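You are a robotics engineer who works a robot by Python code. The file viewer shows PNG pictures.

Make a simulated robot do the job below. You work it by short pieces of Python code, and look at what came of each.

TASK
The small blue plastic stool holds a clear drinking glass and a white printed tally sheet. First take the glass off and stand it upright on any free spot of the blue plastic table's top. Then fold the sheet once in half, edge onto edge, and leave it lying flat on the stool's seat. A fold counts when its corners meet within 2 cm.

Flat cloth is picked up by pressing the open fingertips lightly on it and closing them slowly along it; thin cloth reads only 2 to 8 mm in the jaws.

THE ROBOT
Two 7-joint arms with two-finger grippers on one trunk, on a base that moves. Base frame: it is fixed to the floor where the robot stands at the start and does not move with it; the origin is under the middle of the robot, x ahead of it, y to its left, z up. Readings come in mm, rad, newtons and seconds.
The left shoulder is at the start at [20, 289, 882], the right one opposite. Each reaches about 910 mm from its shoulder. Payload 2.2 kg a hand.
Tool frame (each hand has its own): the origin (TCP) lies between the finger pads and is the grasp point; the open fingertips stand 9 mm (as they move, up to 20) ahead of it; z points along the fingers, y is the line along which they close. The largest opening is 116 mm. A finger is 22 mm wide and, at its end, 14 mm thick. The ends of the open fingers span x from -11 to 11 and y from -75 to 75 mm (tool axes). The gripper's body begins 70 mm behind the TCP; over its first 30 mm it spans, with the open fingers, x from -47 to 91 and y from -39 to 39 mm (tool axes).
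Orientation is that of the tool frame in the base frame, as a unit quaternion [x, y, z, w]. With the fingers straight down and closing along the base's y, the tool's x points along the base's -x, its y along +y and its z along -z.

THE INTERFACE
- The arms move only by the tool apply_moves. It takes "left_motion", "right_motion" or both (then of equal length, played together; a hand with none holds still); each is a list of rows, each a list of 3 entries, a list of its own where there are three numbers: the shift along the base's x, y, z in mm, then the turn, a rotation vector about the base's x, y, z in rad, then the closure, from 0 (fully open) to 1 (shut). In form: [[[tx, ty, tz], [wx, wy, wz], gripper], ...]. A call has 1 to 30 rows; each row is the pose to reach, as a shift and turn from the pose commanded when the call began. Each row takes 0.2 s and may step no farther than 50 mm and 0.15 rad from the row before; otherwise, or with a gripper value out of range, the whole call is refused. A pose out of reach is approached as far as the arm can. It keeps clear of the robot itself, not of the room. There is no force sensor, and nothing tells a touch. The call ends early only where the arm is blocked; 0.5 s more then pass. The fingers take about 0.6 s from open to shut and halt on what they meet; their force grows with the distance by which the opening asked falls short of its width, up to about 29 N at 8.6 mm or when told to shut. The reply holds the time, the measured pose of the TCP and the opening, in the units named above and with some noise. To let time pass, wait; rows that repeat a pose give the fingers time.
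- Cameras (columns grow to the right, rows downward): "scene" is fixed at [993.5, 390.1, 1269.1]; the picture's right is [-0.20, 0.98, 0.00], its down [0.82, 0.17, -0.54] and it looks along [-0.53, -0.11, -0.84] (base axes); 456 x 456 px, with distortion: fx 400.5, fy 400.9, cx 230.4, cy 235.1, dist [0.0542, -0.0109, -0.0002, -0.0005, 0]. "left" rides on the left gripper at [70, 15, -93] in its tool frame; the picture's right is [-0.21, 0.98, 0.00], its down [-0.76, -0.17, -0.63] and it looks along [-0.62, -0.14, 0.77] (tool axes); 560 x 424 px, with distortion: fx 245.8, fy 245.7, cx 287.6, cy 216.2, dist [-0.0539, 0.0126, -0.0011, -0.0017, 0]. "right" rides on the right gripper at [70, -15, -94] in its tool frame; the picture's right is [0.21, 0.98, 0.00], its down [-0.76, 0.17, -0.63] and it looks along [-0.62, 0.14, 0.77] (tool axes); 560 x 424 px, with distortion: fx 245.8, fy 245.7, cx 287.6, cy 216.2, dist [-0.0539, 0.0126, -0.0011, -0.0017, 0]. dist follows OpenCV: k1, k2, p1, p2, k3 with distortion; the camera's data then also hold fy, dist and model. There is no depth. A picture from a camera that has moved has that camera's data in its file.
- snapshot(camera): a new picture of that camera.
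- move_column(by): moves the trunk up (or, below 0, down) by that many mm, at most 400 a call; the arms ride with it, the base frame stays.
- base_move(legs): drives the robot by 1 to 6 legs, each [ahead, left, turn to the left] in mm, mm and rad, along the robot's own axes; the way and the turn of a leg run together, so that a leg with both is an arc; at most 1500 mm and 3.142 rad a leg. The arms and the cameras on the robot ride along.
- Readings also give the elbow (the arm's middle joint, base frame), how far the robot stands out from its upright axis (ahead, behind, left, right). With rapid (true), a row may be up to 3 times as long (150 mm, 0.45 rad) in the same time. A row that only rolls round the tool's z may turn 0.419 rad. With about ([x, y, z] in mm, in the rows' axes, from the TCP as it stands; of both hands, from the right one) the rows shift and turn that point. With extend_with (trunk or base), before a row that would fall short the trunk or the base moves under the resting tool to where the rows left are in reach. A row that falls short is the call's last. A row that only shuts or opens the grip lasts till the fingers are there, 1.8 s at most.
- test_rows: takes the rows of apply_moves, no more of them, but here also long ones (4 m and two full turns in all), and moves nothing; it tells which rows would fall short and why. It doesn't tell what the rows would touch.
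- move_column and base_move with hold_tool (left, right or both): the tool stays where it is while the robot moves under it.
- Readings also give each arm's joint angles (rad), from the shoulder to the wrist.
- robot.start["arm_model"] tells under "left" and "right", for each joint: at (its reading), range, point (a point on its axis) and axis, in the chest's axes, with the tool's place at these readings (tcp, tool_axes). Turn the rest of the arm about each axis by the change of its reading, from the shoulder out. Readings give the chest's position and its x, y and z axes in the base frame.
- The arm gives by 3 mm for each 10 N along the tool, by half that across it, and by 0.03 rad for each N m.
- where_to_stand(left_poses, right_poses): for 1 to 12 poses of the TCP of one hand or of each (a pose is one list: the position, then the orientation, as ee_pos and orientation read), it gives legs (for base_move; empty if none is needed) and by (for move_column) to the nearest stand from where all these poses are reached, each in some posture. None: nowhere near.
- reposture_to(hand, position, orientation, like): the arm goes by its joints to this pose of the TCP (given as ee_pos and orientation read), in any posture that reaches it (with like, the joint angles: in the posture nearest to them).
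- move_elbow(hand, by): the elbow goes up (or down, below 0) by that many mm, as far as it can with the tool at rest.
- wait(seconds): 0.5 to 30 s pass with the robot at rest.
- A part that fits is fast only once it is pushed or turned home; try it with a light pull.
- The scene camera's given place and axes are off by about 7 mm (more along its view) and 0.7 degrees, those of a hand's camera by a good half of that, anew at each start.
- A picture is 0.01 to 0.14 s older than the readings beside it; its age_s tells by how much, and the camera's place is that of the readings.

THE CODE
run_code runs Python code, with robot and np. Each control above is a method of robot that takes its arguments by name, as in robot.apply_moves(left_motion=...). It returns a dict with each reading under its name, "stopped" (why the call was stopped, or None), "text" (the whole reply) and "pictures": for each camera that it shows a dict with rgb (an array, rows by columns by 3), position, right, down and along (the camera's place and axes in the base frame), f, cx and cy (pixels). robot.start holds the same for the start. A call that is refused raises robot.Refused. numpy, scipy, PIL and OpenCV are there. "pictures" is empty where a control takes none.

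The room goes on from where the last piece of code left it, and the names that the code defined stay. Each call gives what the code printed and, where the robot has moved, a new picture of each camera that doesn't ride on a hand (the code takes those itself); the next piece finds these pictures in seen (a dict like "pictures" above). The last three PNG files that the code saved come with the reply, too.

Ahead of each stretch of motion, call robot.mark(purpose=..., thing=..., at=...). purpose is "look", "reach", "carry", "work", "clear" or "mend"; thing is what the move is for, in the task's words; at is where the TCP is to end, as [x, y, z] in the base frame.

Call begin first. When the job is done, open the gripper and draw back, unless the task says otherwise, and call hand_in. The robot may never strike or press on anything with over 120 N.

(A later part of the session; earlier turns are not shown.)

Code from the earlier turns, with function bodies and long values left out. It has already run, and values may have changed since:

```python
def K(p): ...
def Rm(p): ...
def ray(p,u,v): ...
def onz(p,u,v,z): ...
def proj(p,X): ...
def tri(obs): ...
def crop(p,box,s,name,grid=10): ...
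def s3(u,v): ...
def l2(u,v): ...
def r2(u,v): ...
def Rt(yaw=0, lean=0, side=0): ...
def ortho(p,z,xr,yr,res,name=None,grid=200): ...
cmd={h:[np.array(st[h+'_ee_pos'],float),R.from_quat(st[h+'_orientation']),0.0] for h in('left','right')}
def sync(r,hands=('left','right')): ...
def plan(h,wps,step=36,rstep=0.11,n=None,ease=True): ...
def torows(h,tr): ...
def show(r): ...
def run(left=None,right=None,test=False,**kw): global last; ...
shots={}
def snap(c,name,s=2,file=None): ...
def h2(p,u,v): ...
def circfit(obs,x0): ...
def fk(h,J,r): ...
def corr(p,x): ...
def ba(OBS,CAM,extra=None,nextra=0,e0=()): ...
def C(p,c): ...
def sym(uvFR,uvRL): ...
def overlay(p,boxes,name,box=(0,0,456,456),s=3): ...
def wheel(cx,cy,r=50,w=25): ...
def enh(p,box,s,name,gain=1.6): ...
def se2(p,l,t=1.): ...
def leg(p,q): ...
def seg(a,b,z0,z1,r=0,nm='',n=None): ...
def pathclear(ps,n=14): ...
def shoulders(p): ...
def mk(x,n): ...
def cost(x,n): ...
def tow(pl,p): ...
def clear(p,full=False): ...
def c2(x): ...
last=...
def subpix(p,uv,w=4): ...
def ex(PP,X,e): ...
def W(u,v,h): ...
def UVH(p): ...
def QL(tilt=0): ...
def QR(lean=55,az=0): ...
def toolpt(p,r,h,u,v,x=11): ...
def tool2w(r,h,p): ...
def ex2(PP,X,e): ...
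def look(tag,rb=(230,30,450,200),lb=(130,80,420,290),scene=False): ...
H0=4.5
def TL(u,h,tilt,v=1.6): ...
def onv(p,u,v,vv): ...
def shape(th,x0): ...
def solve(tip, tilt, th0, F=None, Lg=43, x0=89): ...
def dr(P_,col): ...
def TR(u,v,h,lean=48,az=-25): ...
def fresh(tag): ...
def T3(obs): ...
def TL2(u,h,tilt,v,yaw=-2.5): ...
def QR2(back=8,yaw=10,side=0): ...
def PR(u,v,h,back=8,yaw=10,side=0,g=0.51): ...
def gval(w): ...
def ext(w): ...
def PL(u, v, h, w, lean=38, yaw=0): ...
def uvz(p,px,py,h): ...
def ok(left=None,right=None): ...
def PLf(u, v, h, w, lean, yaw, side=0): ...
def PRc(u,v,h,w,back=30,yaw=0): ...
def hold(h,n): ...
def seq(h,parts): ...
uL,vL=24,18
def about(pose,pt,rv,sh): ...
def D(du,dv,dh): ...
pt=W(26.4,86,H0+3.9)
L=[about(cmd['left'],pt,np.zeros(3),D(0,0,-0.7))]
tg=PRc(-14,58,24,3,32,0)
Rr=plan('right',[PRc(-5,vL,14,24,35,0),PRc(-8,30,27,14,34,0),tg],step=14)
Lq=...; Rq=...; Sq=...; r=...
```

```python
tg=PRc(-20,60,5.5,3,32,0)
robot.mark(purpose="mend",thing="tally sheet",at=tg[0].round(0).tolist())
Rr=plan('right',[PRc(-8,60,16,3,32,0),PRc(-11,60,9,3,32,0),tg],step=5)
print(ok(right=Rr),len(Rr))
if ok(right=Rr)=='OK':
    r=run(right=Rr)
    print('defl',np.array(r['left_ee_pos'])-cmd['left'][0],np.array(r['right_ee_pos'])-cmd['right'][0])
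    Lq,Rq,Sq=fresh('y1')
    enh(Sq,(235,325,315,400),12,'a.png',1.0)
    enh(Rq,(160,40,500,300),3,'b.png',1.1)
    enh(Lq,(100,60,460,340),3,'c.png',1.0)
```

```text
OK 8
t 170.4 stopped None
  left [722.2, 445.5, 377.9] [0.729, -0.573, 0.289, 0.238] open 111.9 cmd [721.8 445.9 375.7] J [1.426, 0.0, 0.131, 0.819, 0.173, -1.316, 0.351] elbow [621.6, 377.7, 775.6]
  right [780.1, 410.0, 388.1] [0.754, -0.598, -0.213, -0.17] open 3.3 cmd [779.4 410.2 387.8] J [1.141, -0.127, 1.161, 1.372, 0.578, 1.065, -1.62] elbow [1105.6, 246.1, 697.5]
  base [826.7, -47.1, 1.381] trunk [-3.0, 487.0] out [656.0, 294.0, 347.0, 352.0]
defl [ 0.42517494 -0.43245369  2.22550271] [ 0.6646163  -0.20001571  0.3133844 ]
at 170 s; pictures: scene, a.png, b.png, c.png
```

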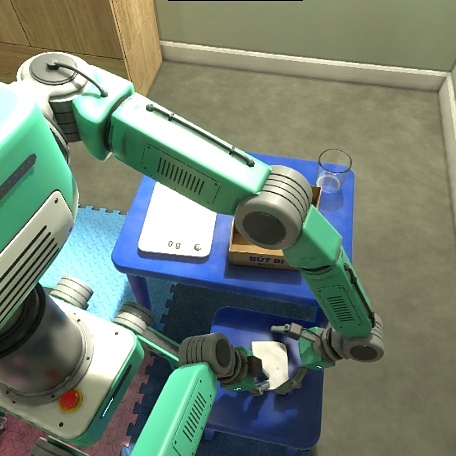

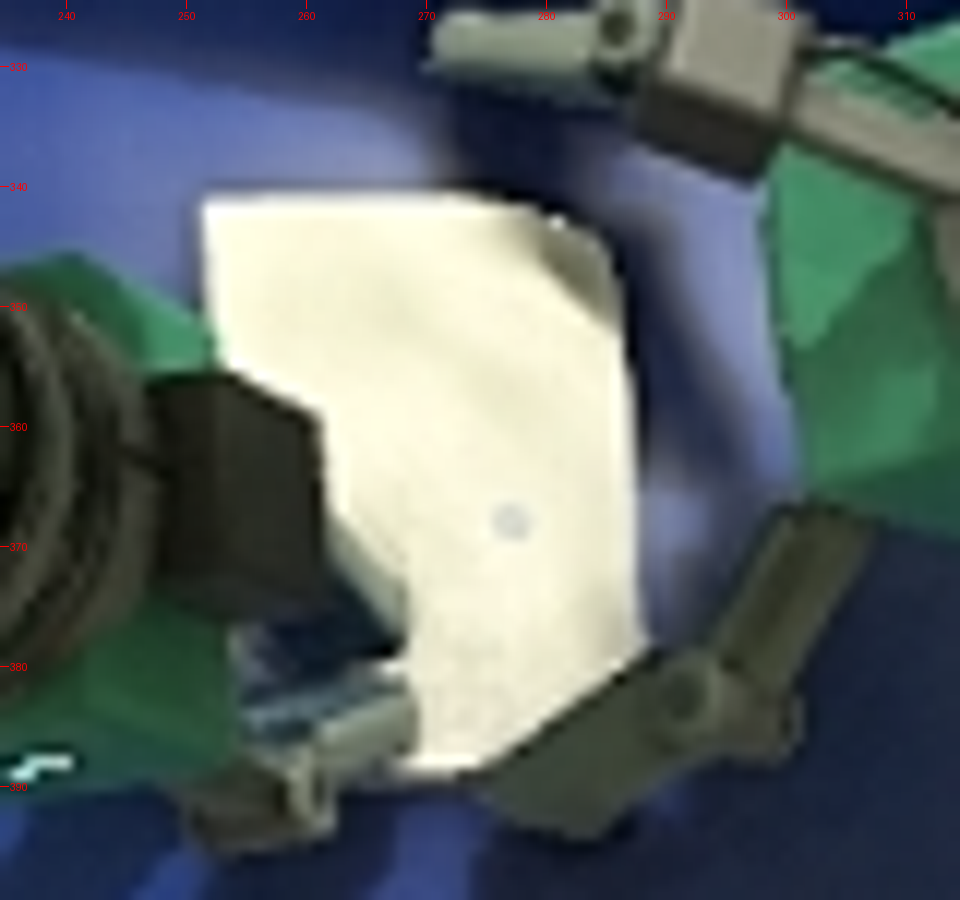

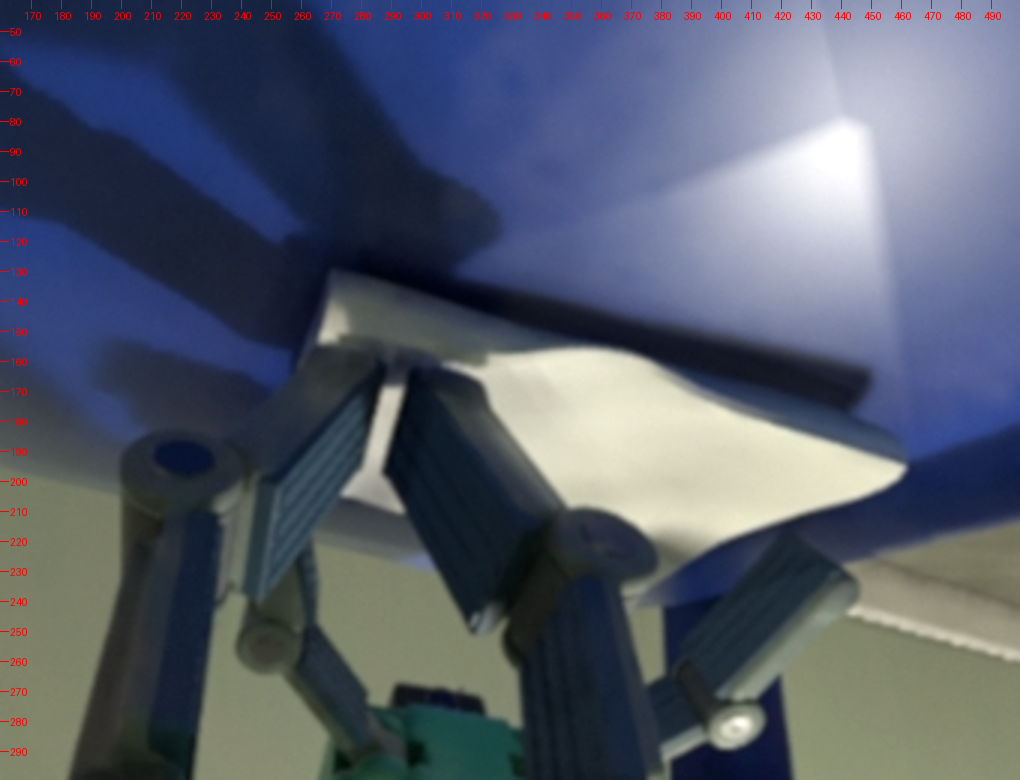

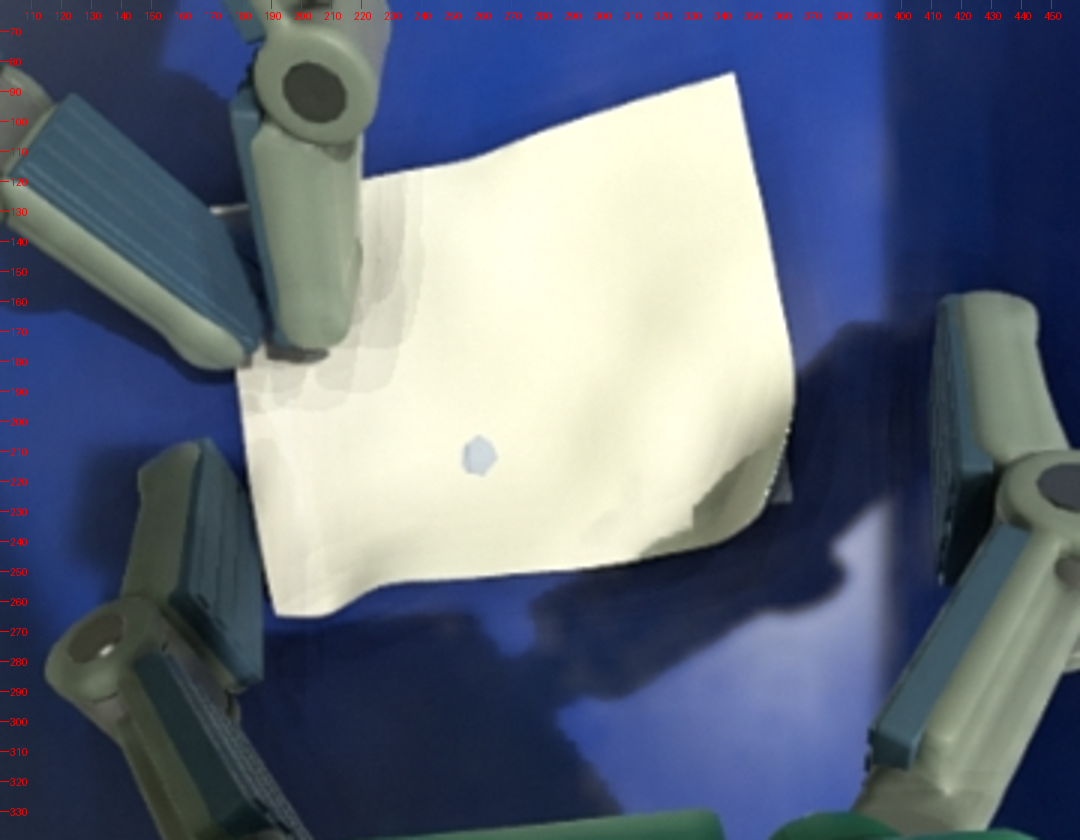

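```python
from PIL import Image
def montage(items,name,cols):
    ims=[]
    for p,box,s,g in items:
        ims.append(enh(p,box,s,'tmp.jpg',g))
    w=max(i.width for i in ims);h=max(i.height for i in ims)
    M=Image.new('RGB',(w*cols,h*((len(ims)+cols-1)//cols)))
    for k,i in enumerate(ims): M.paste(i,((k%cols)*w,(k//cols)*h))
    M.save(name)
montage([(shots['Lx6'],(330,180,400,265),7,1.2),(shots['Lx9'],(315,175,385,260),7,1.2),(shots['Ly0'],(315,175,385,260),7,1.1),(shots['Ly1'],(315,175,385,260),7,1.1)],'a.png',2)
montage([(shots['Sx6'],(268,333,296,361),18,1.0),(shots['Sx9'],(268,333,296,361),18,1.0),(shots['Sy0'],(268,333,296,361),18,1.0),(shots['Sy1'],(268,333,296,361),18,1.0)],'b.png',2)
montage([(shots['Ry0'],(350,150,450,230),8,1.2),(shots['Ry1'],(350,180,450,260),8,1.2)],'c.png',1)
```

```text
at 170 s; pictures: a.png, b.png, c.png
```

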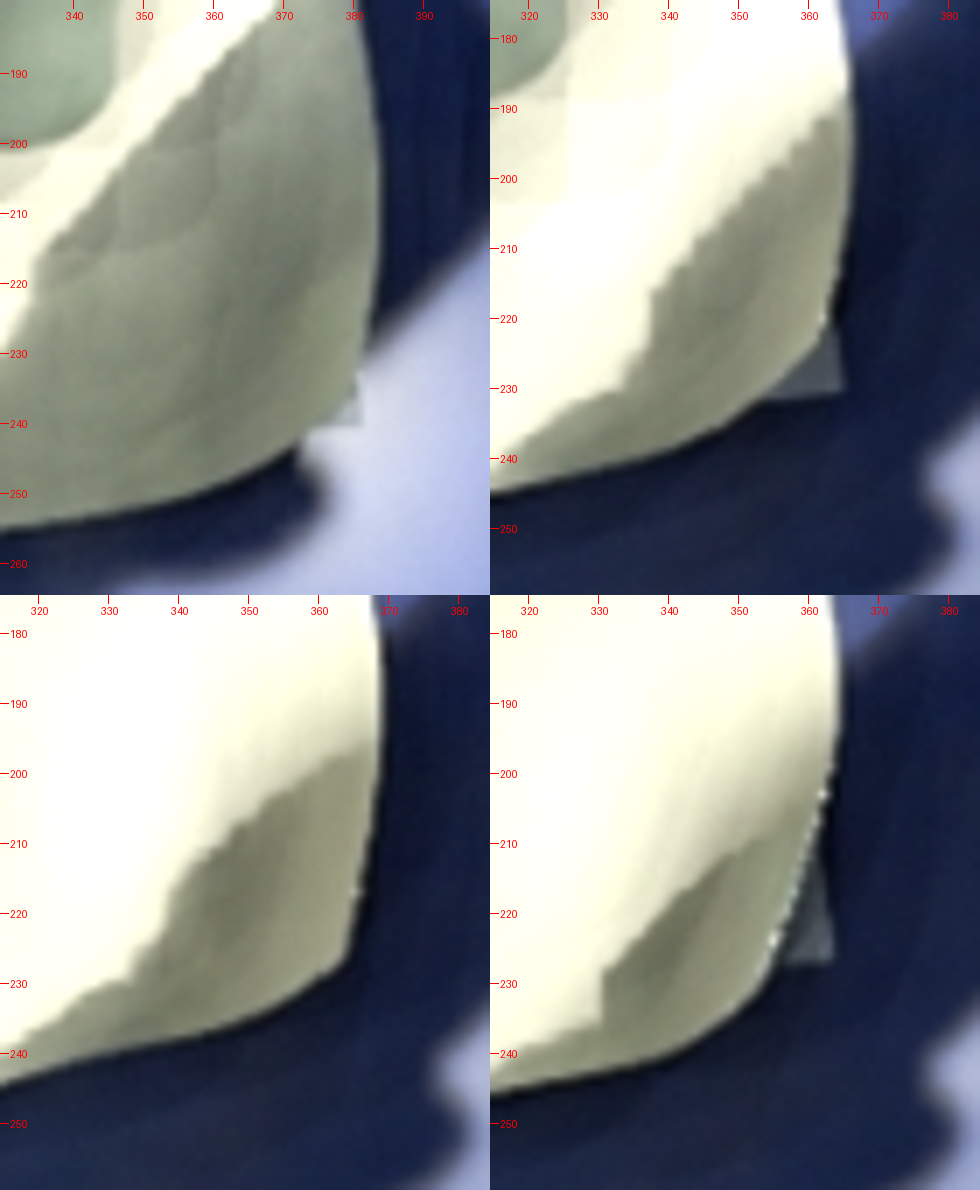

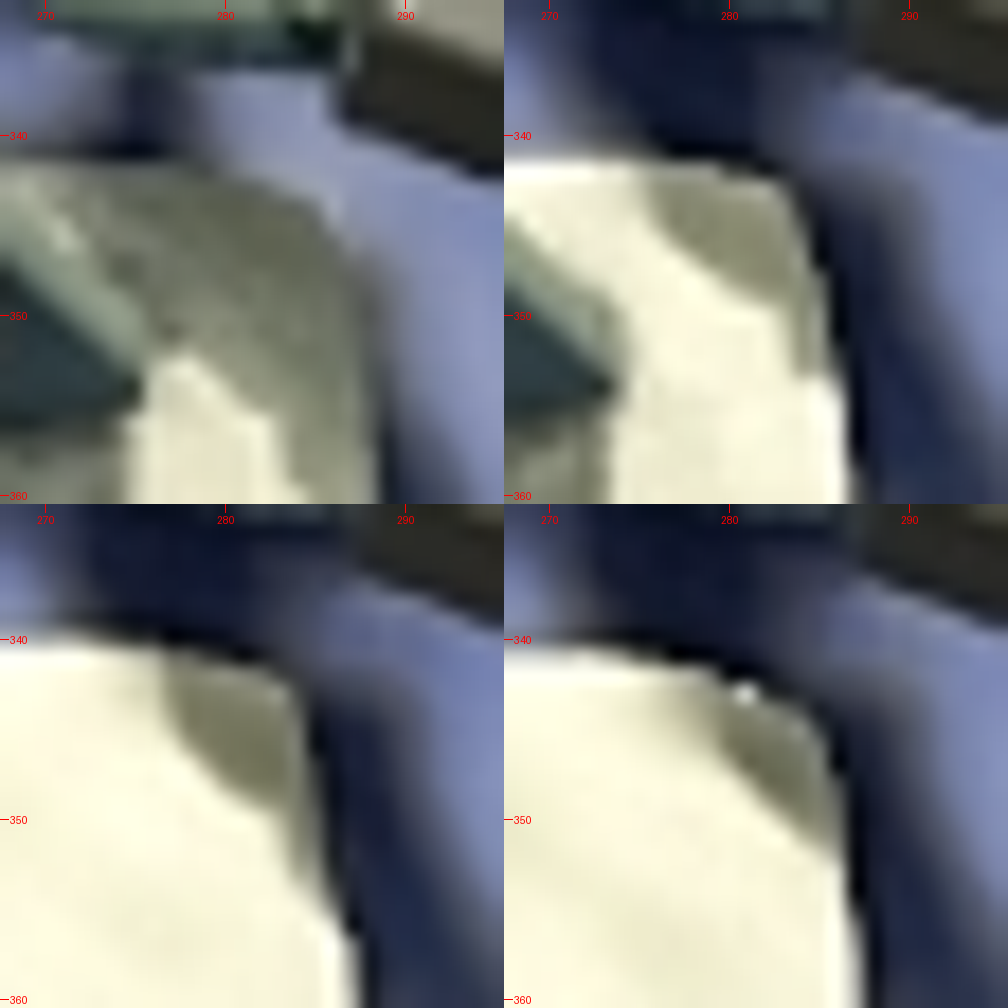

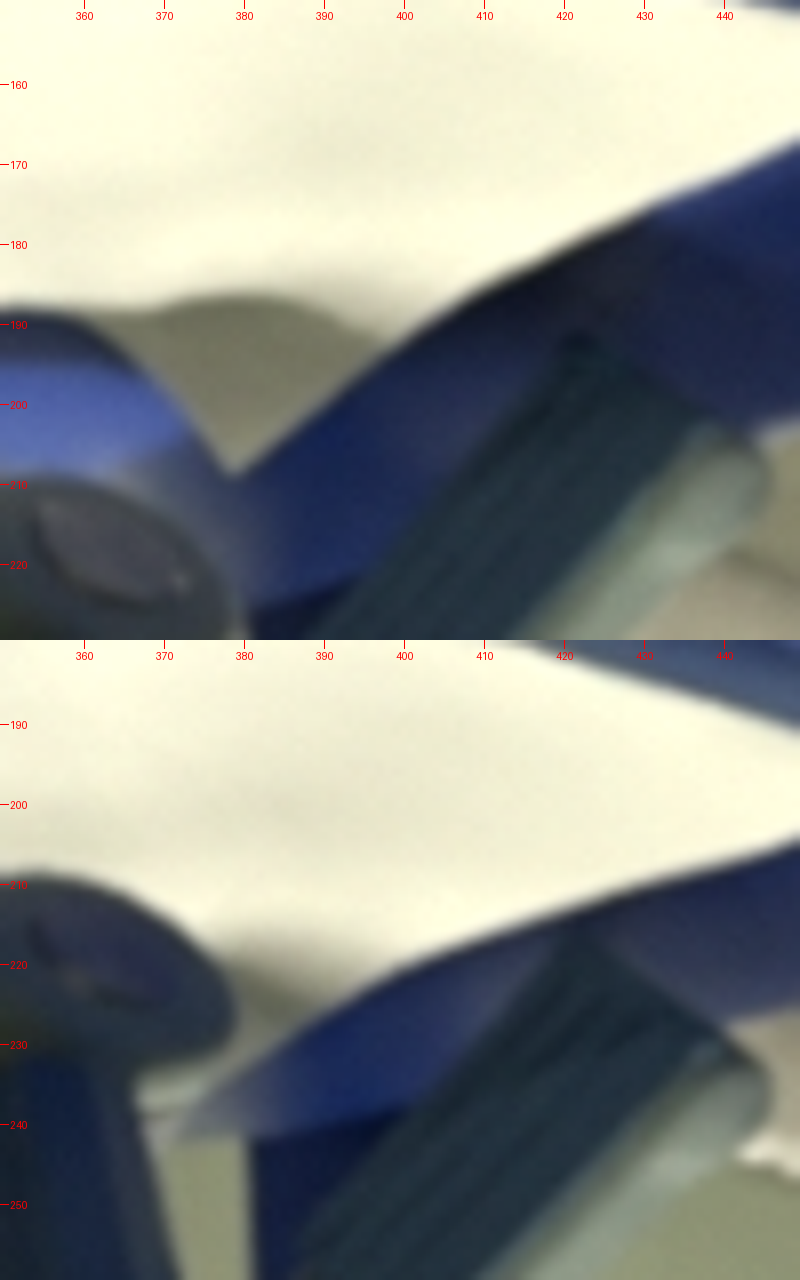

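```python
print('near corner y0',T3([(C(shots['Ly0'],'left'),363.7,227),(C(shots['Ry0'],'right'),378.5,209)]))
print('near corner y1',T3([(Lq,354.5,226),(Rq,368,241)]))
print('foot far',[uvz(Rq,270,128.5,h) for h in(0,2,5,8)])
print('fold L',[uvz(Lq,176,128.5,h) for h in(4,8,12,16)],[uvz(Lq,221,119,h) for h in(4,8,12,16)])
print('top far',[uvz(Lq,191,264.5,h) for h in(2,8,14)])
print('low near',uvz(Lq,363.5,227,0.5))
print('edge',[uvz(Lq,px,py,3) for px,py in((228,253.5),(260,251.5),(300,248),(335,241.5))])
print('R tips',[UVH(tool2w(last,'right',[x,0,ext(3)-.5]))-[0,0,H0] for x in(10.5,-10.5)])
enh(Rq,(240,110,340,190),10,'a.png',1.3)
enh(Lq,(150,110,270,280),6,'b.png',0.9)
enh(Sq,(245,365,290,400),22,'c.png',1.1)
```

```text
near corner y0 (array([ 40. , -21.9,  16.7]), [0.1, 0.1])
near corner y1 (array([ 39.6, -15.6,  22.8]), [1.5, 1.5])
foot far [array([-33.6,  73.7,   0. ]), array([-36.1,  73.8,   2. ]), array([-40. ,  73.8,   5. ]), array([-43.8,  73.9,   8. ])]
fold L [array([-34.9,  72.8,   4. ]), array([-32.6,  70.5,   8. ]), array([-30.3,  68.2,  12. ]), array([-28. ,  65.9,  16. ])] [array([-34.2,  44.2,   4. ]), array([-31.9,  42.8,   8. ]), array([-29.7,  41.4,  12. ]), array([-27.4,  39.9,  16. ])]
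top far [array([46.3, 73.9,  2. ]), array([46. , 70.5,  8. ]), array([45.7, 67. , 14. ])]
low near [ 40.  -24.4   0.5]
edge [array([43.1, 50.6,  3. ]), array([44.5, 32.3,  3. ]), array([45.8, 10.4,  3. ]), array([45.2, -8.3,  3. ])]
R tips [array([-20.5,  60.6,   5.8]), array([-2.6, 60.6, 16.8])]
at 170 s; pictures: a.png, b.png, c.png
```

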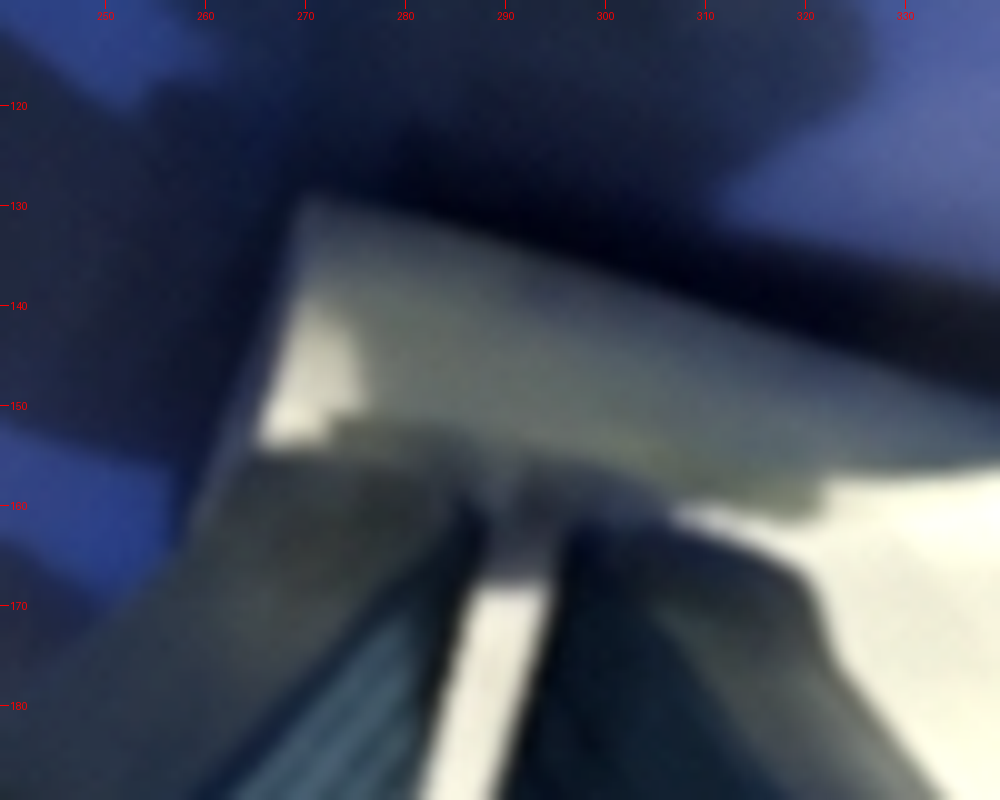

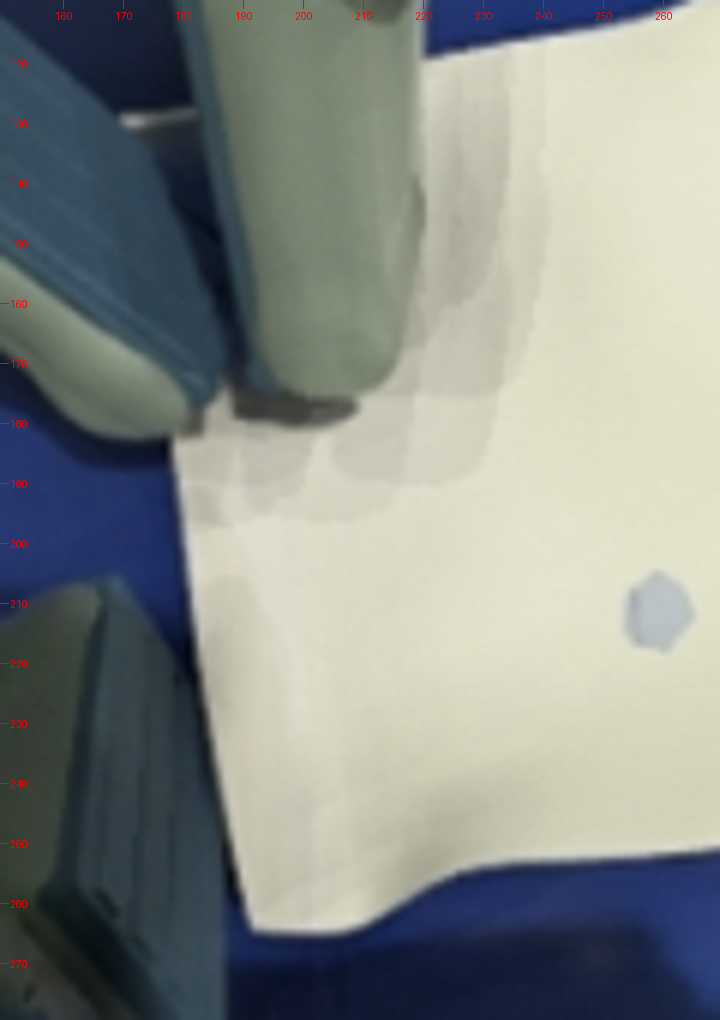

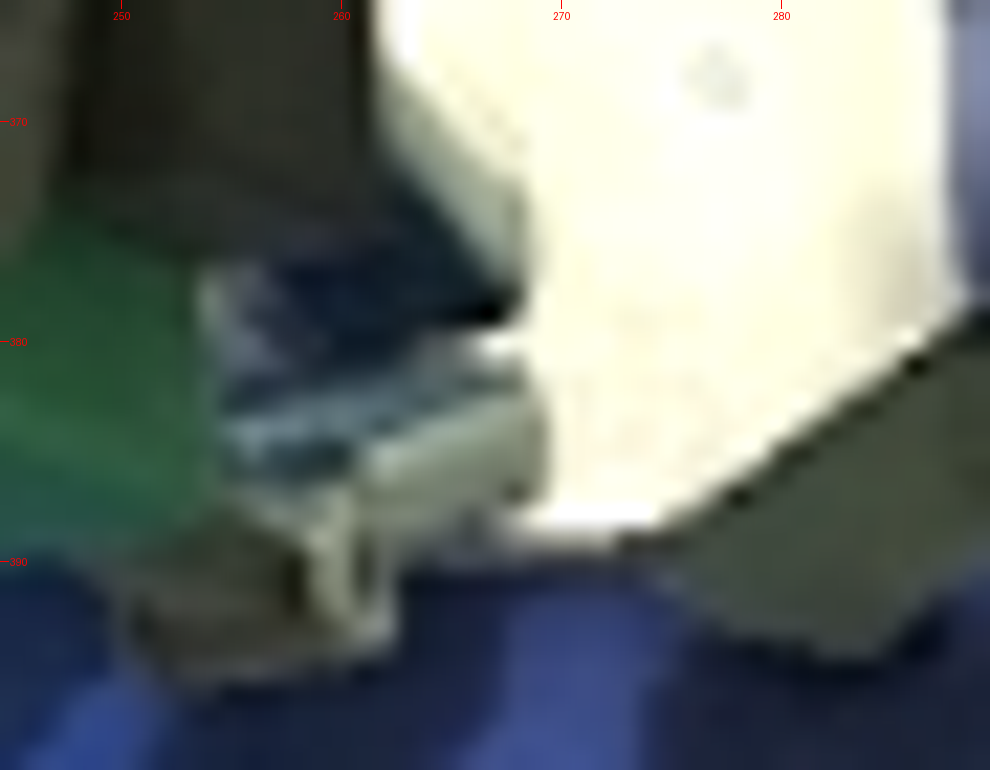

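```python
tg=PRc(-27,60,4.3,3,32,0)
robot.mark(purpose="mend",thing="tally sheet",at=tg[0].round(0).tolist())
Rr=plan('right',[tg],n=5)
print(ok(right=Rr),len(Rr))
if ok(right=Rr)=='OK':
    r=run(right=Rr)
    print('defl',np.array(r['left_ee_pos'])-cmd['left'][0],np.array(r['right_ee_pos'])-cmd['right'][0])
    Lq,Rq,Sq=fresh('y2')
    enh(Sq,(235,325,315,400),12,'a.png',1.0)
    enh(Rq,(160,40,500,300),3,'b.png',1.1)
    enh(Lq,(100,60,460,340),3,'c.png',1.0)
```

```text
OK 5
t 171.6 stopped None
  left [722.1, 445.3, 378.0] [0.728, -0.574, 0.289, 0.238] open 111.9 cmd [721.8 445.9 375.7] J [1.426, 0.0, 0.131, 0.819, 0.171, -1.316, 0.351] elbow [621.6, 377.7, 775.6]
  right [778.7, 403.3, 386.6] [0.754, -0.598, -0.213, -0.17] open 3.3 cmd [781.  403.4 386.6] J [1.14, -0.122, 1.154, 1.396, 0.565, 1.079, -1.599] elbow [1105.7, 245.9, 698.1]
  base [826.7, -47.1, 1.381] trunk [-3.0, 487.0] out [655.0, 294.0, 347.0, 351.0]
defl [ 0.32517494 -0.63245369  2.32550271] [-2.31700436 -0.0810366   0.0133844 ]
at 172 s; pictures: scene, a.png, b.png, c.png
```

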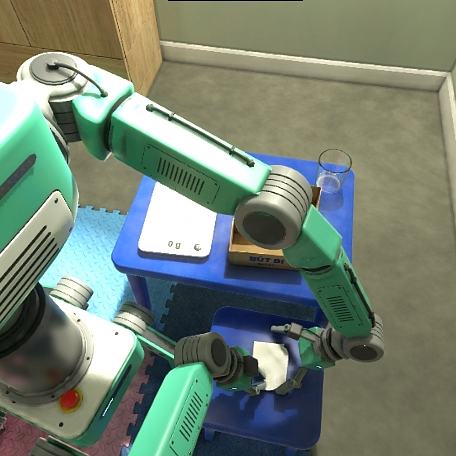

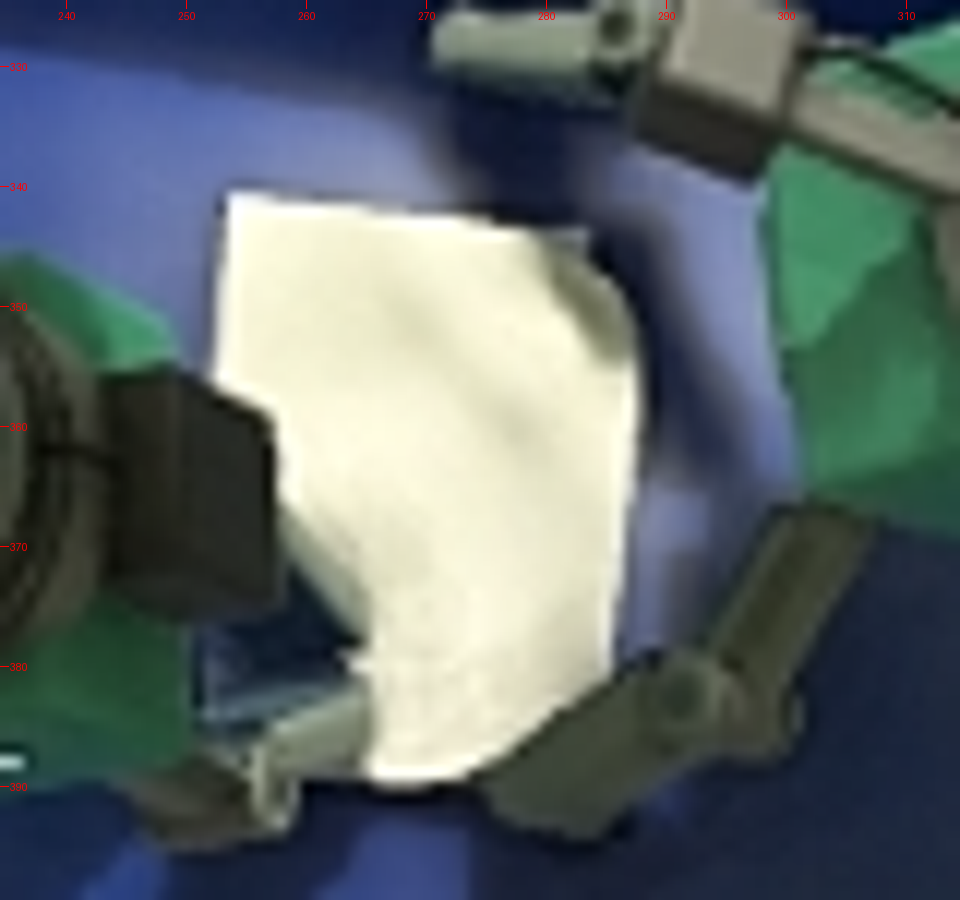

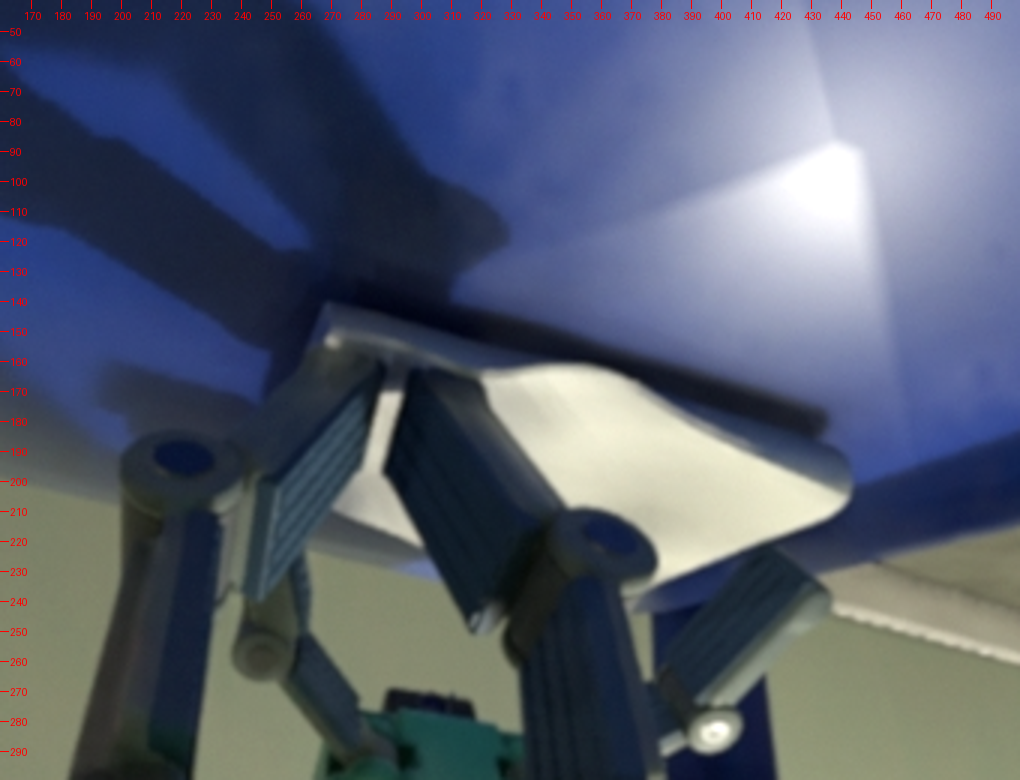

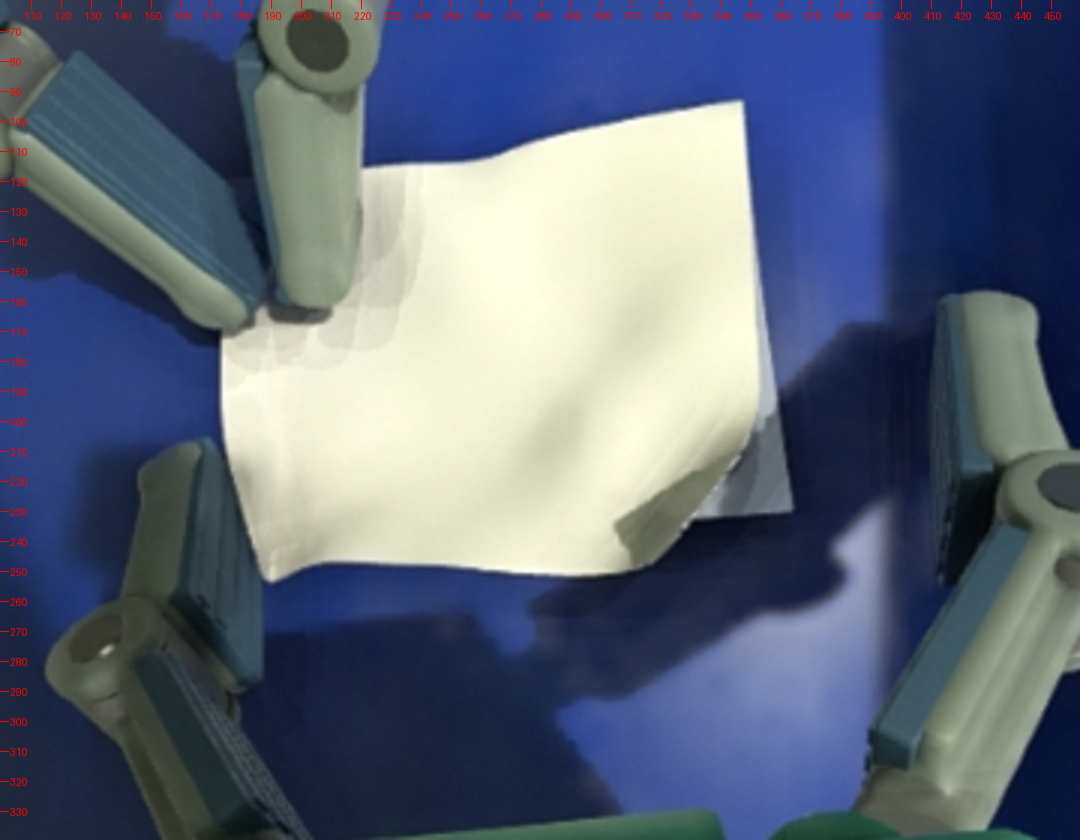

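```python
print('before: foot',[uvz(Rq,269,140,h) for h in(1,3)],'top far',[uvz(Lq,189.5,253,h) for h in(2,8,14)],'low near',uvz(Lq,363.7,230,0.5))
print('edge',[uvz(Lq,px,py,3) for px,py in((210,247),(240,247.5),(270,249.5),(300,251.5))])
tg=PRc(-32,60,-0.5,3,30,0)
robot.mark(purpose="work",thing="tally sheet",at=tg[0].round(0).tolist())
Rr=plan('right',[PRc(-31,60,3.0,3,31,0),tg],n=6)
print(ok(right=Rr),len(Rr))
if ok(right=Rr)=='OK':
    r=run(right=Rr)
    print('defl',np.array(r['left_ee_pos'])-cmd['left'][0],np.array(r['right_ee_pos'])-cmd['right'][0])
    Lq,Rq,Sq=fresh('y3')
    enh(Sq,(235,325,315,400),12,'a.png',1.0)
    enh(Rq,(160,40,500,300),3,'b.png',1.1)
    enh(Lq,(100,60,460,340),3,'c.png',1.0)
```

```text
before: foot [array([-34.4,  72.4,   1. ]), array([-37.2,  72.5,   3. ])] top far [array([39.3, 74. ,  2. ]), array([39.4, 70.5,  8. ]), array([39.4, 67.1, 14. ])] low near [ 41.3 -24.3   0.5]
edge [array([37.7, 60.6,  3. ]), array([40.5, 43.2,  3. ]), array([44. , 26.7,  3. ]), array([47.4, 10.7,  3. ])]
OK 6
t 173.1 stopped None
  left [722.1, 445.4, 378.0] [0.73, -0.573, 0.289, 0.236] open 111.9 cmd [721.8 445.9 375.7] J [1.424, 0.0, 0.131, 0.817, 0.171, -1.316, 0.351] elbow [621.6, 377.7, 775.6]
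  right [779.8, 399.3, 383.6] [0.757, -0.6, -0.203, -0.162] open 3.3 cmd [782.  399.2 381.8] J [1.138, -0.12, 1.152, 1.393, 0.593, 1.073, -1.616] elbow [1105.8, 244.0, 697.2]
  base [826.7, -47.2, 1.381] trunk [-3.0, 487.0] out [655.0, 294.0, 347.0, 351.0]
defl [ 0.32517494 -0.53245369  2.32550271] [-2.1827391   0.08261985  1.804844  ]
at 173 s; pictures: scene, a.png, b.png, c.png
```

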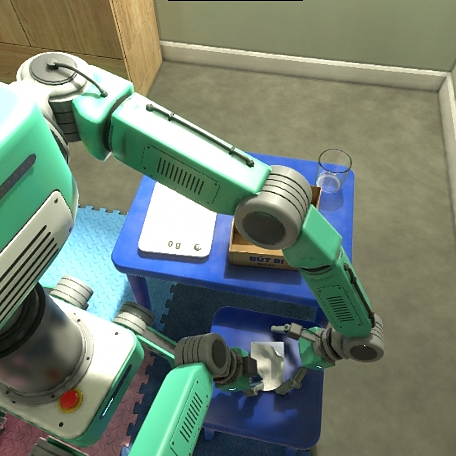

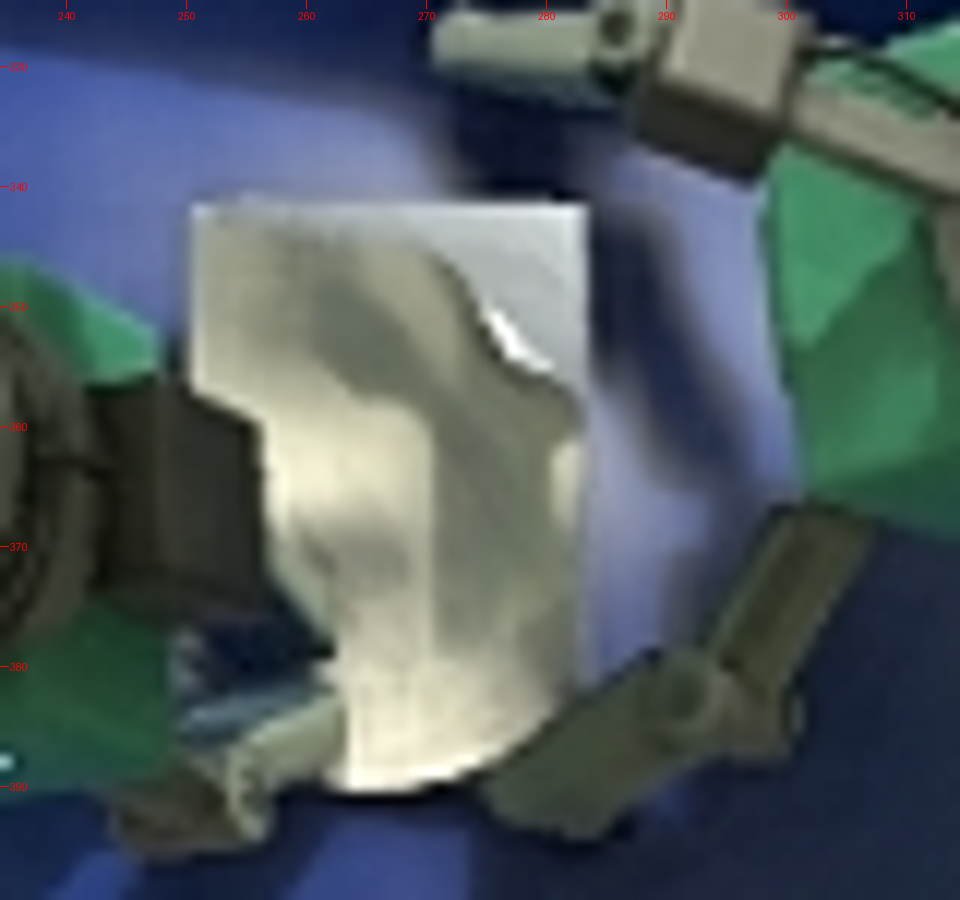

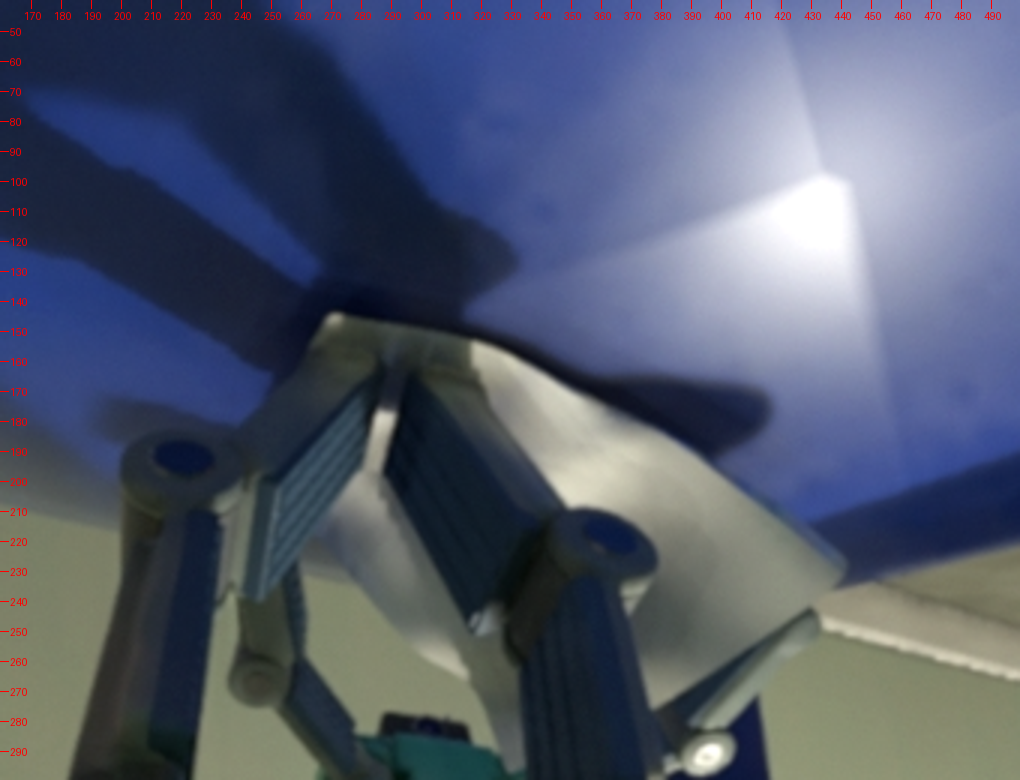

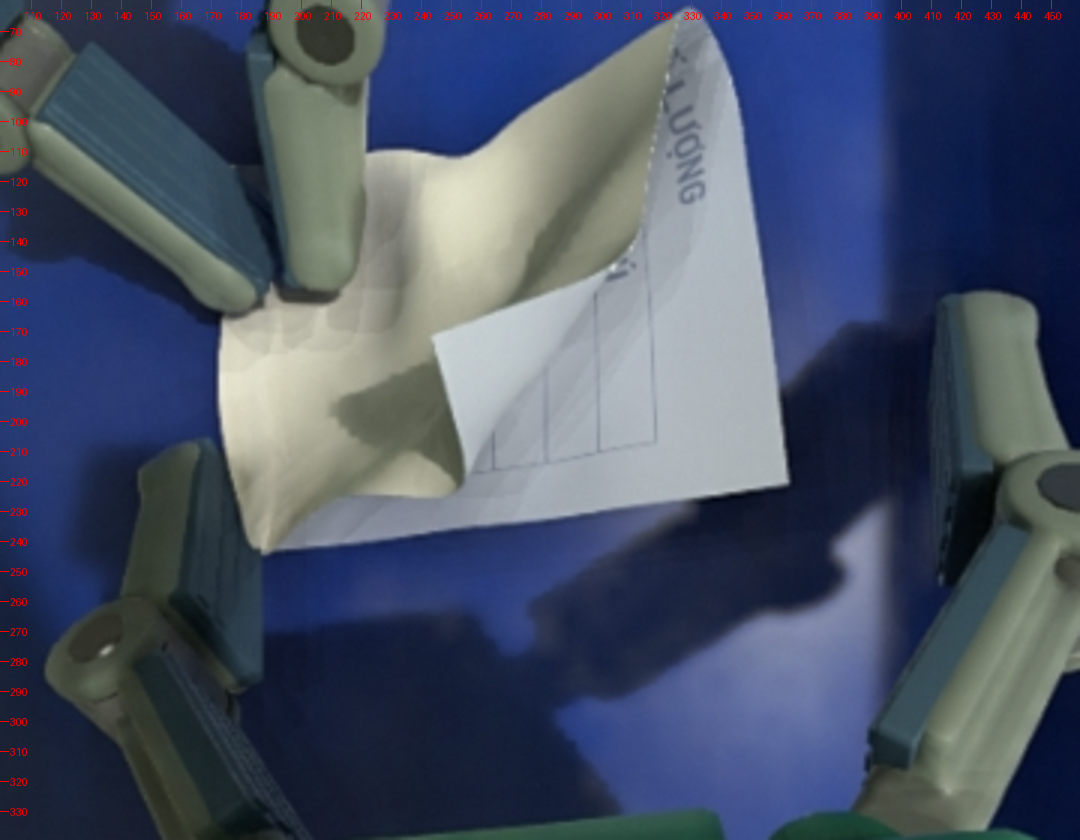

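```python
Lq,Rq,Sq=fresh('y3b')
print('top near corner',T3([(Lq,243.5,171),(Sq,275.5,352.5)]))
print('fold near',T3([(Lq,329,62.5),(Rq,441,229),(Sq,250.5,341.8)]))
print('low near',uvz(Lq,362.5,221,0.5),uvz(Sq,283.3,341.7,0.5))
print('foot',[uvz(Rq,269,144,h) for h in(1,3,5)])
print('R tips',[UVH(tool2w(last,'right',[x,0,ext(3)-.5]))-[0,0,H0] for x in(10.5,-10.5)])
enh(Rq,(200,120,480,380),3,'a.png',1.2)
enh(Lq,(150,50,400,270),4,'b.png',1.0)
enh(Sq,(240,330,295,400),14,'c.png',1.0)
```

```text
top near corner (array([15. , 16.7, 62.9]), [2.9, 2.9])
fold near (array([-37.1, -19.2,  27.3]), [0.8, 0.2, 0.9])
low near [ 36.6 -24.5   0.5] [ 40.1 -28.3   0.5]
foot [array([-38.8,  72.5,   1. ]), array([-41.5,  72.6,   3. ]), array([-44.3,  72.6,   5. ])]
R tips [array([-31.4,  57.9,   1.3]), array([-13.2,  57.9,  11.8])]
at 174 s; pictures: a.png, b.png, c.png
```

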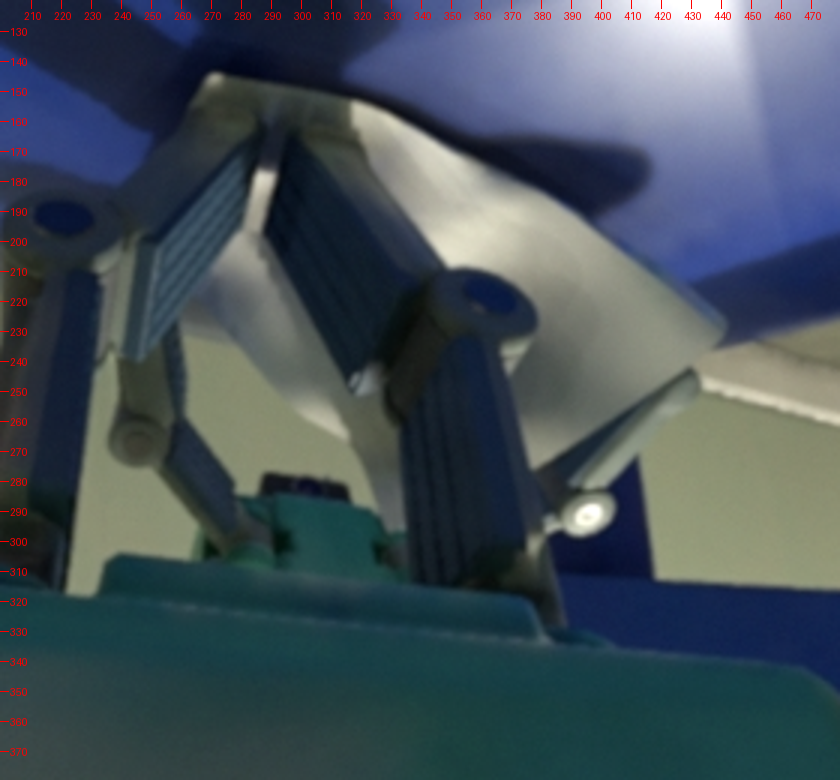

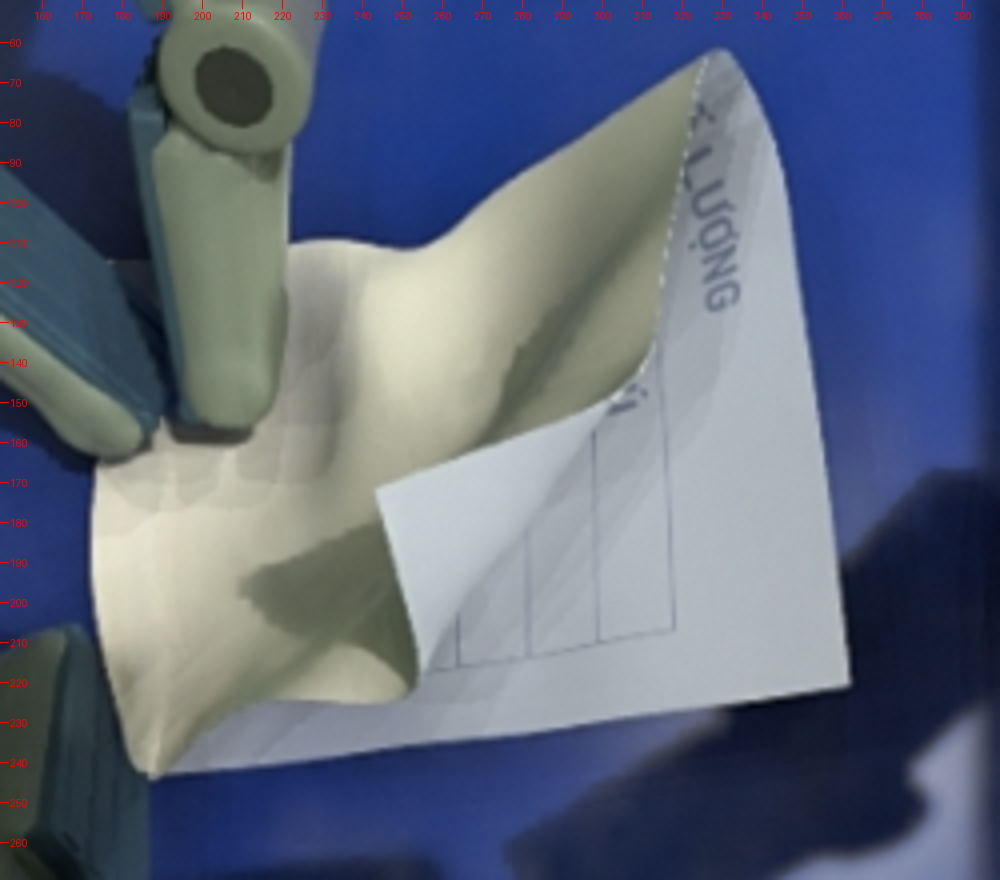

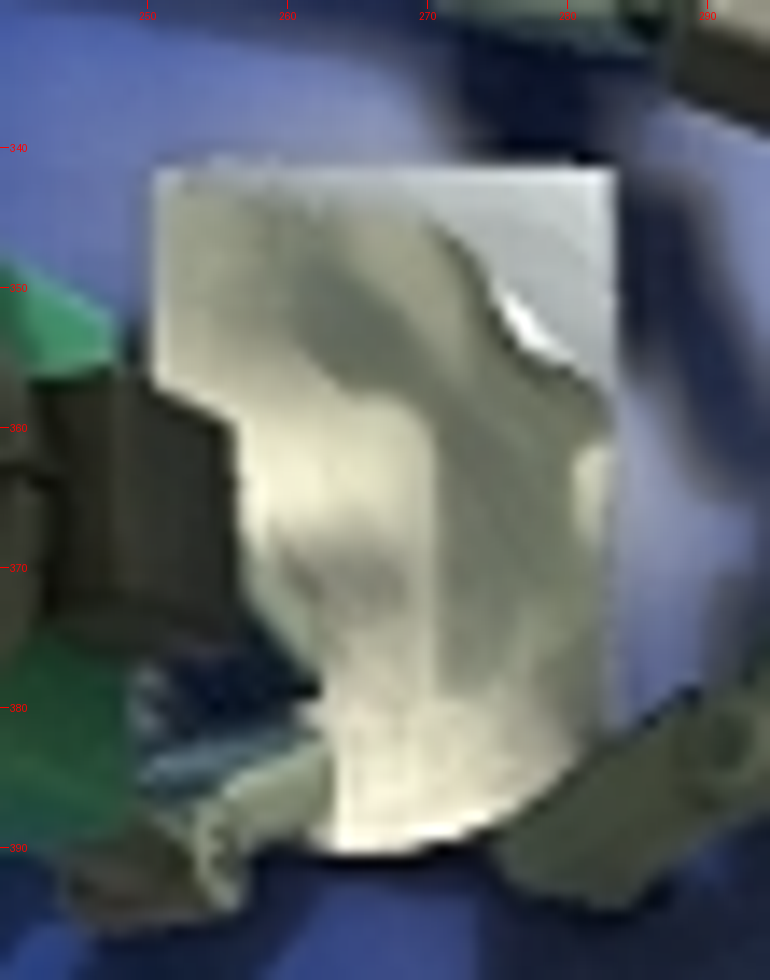

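```python
c0=list(cmd['left'])
wps=[about(c0,pt,np.zeros(3),D(0,0.5,4)),about(c0,pt,np.zeros(3),D(1,9,8)),about(c0,pt,np.zeros(3),D(4,16,30))]
robot.mark(purpose="mend",thing="tally sheet",at=wps[-1][0].round(0).tolist())
L=plan('left',wps,step=9)
print(ok(left=L),len(L))
if ok(left=L)=='OK':
    r=run(left=L)
    print('defl',np.array(r['left_ee_pos'])-cmd['left'][0],np.array(r['right_ee_pos'])-cmd['right'][0])
    Lq,Rq,Sq=fresh('y4')
    enh(Sq,(235,325,315,400),12,'a.png',1.0)
    enh(Rq,(160,80,500,340),3,'b.png',1.1)
    enh(Lq,(120,40,460,310),3,'c.png',1.0)
```

```text
OK 6
t 175.0 stopped None
  left [736.5, 451.4, 406.8] [0.729, -0.574, 0.288, 0.239] open 111.9 cmd [736.5 453.4 405.7] J [1.491, -0.016, 0.138, 0.857, 0.178, -1.335, 0.379] elbow [628.4, 377.4, 799.1]
  right [779.9, 399.3, 383.2] [0.757, -0.6, -0.203, -0.162] open 3.3 cmd [782.  399.2 381.8] J [1.138, -0.12, 1.152, 1.393, 0.595, 1.073, -1.616] elbow [1105.3, 245.1, 698.1]
  base [826.7, -47.1, 1.381] trunk [-3.0, 487.0] out [665.0, 294.0, 348.0, 351.0]
defl [ 0.04272021 -2.0441461   1.12550271] [-2.0827391   0.08261985  1.404844  ]
at 175 s; pictures: scene, a.png, b.png, c.png
```

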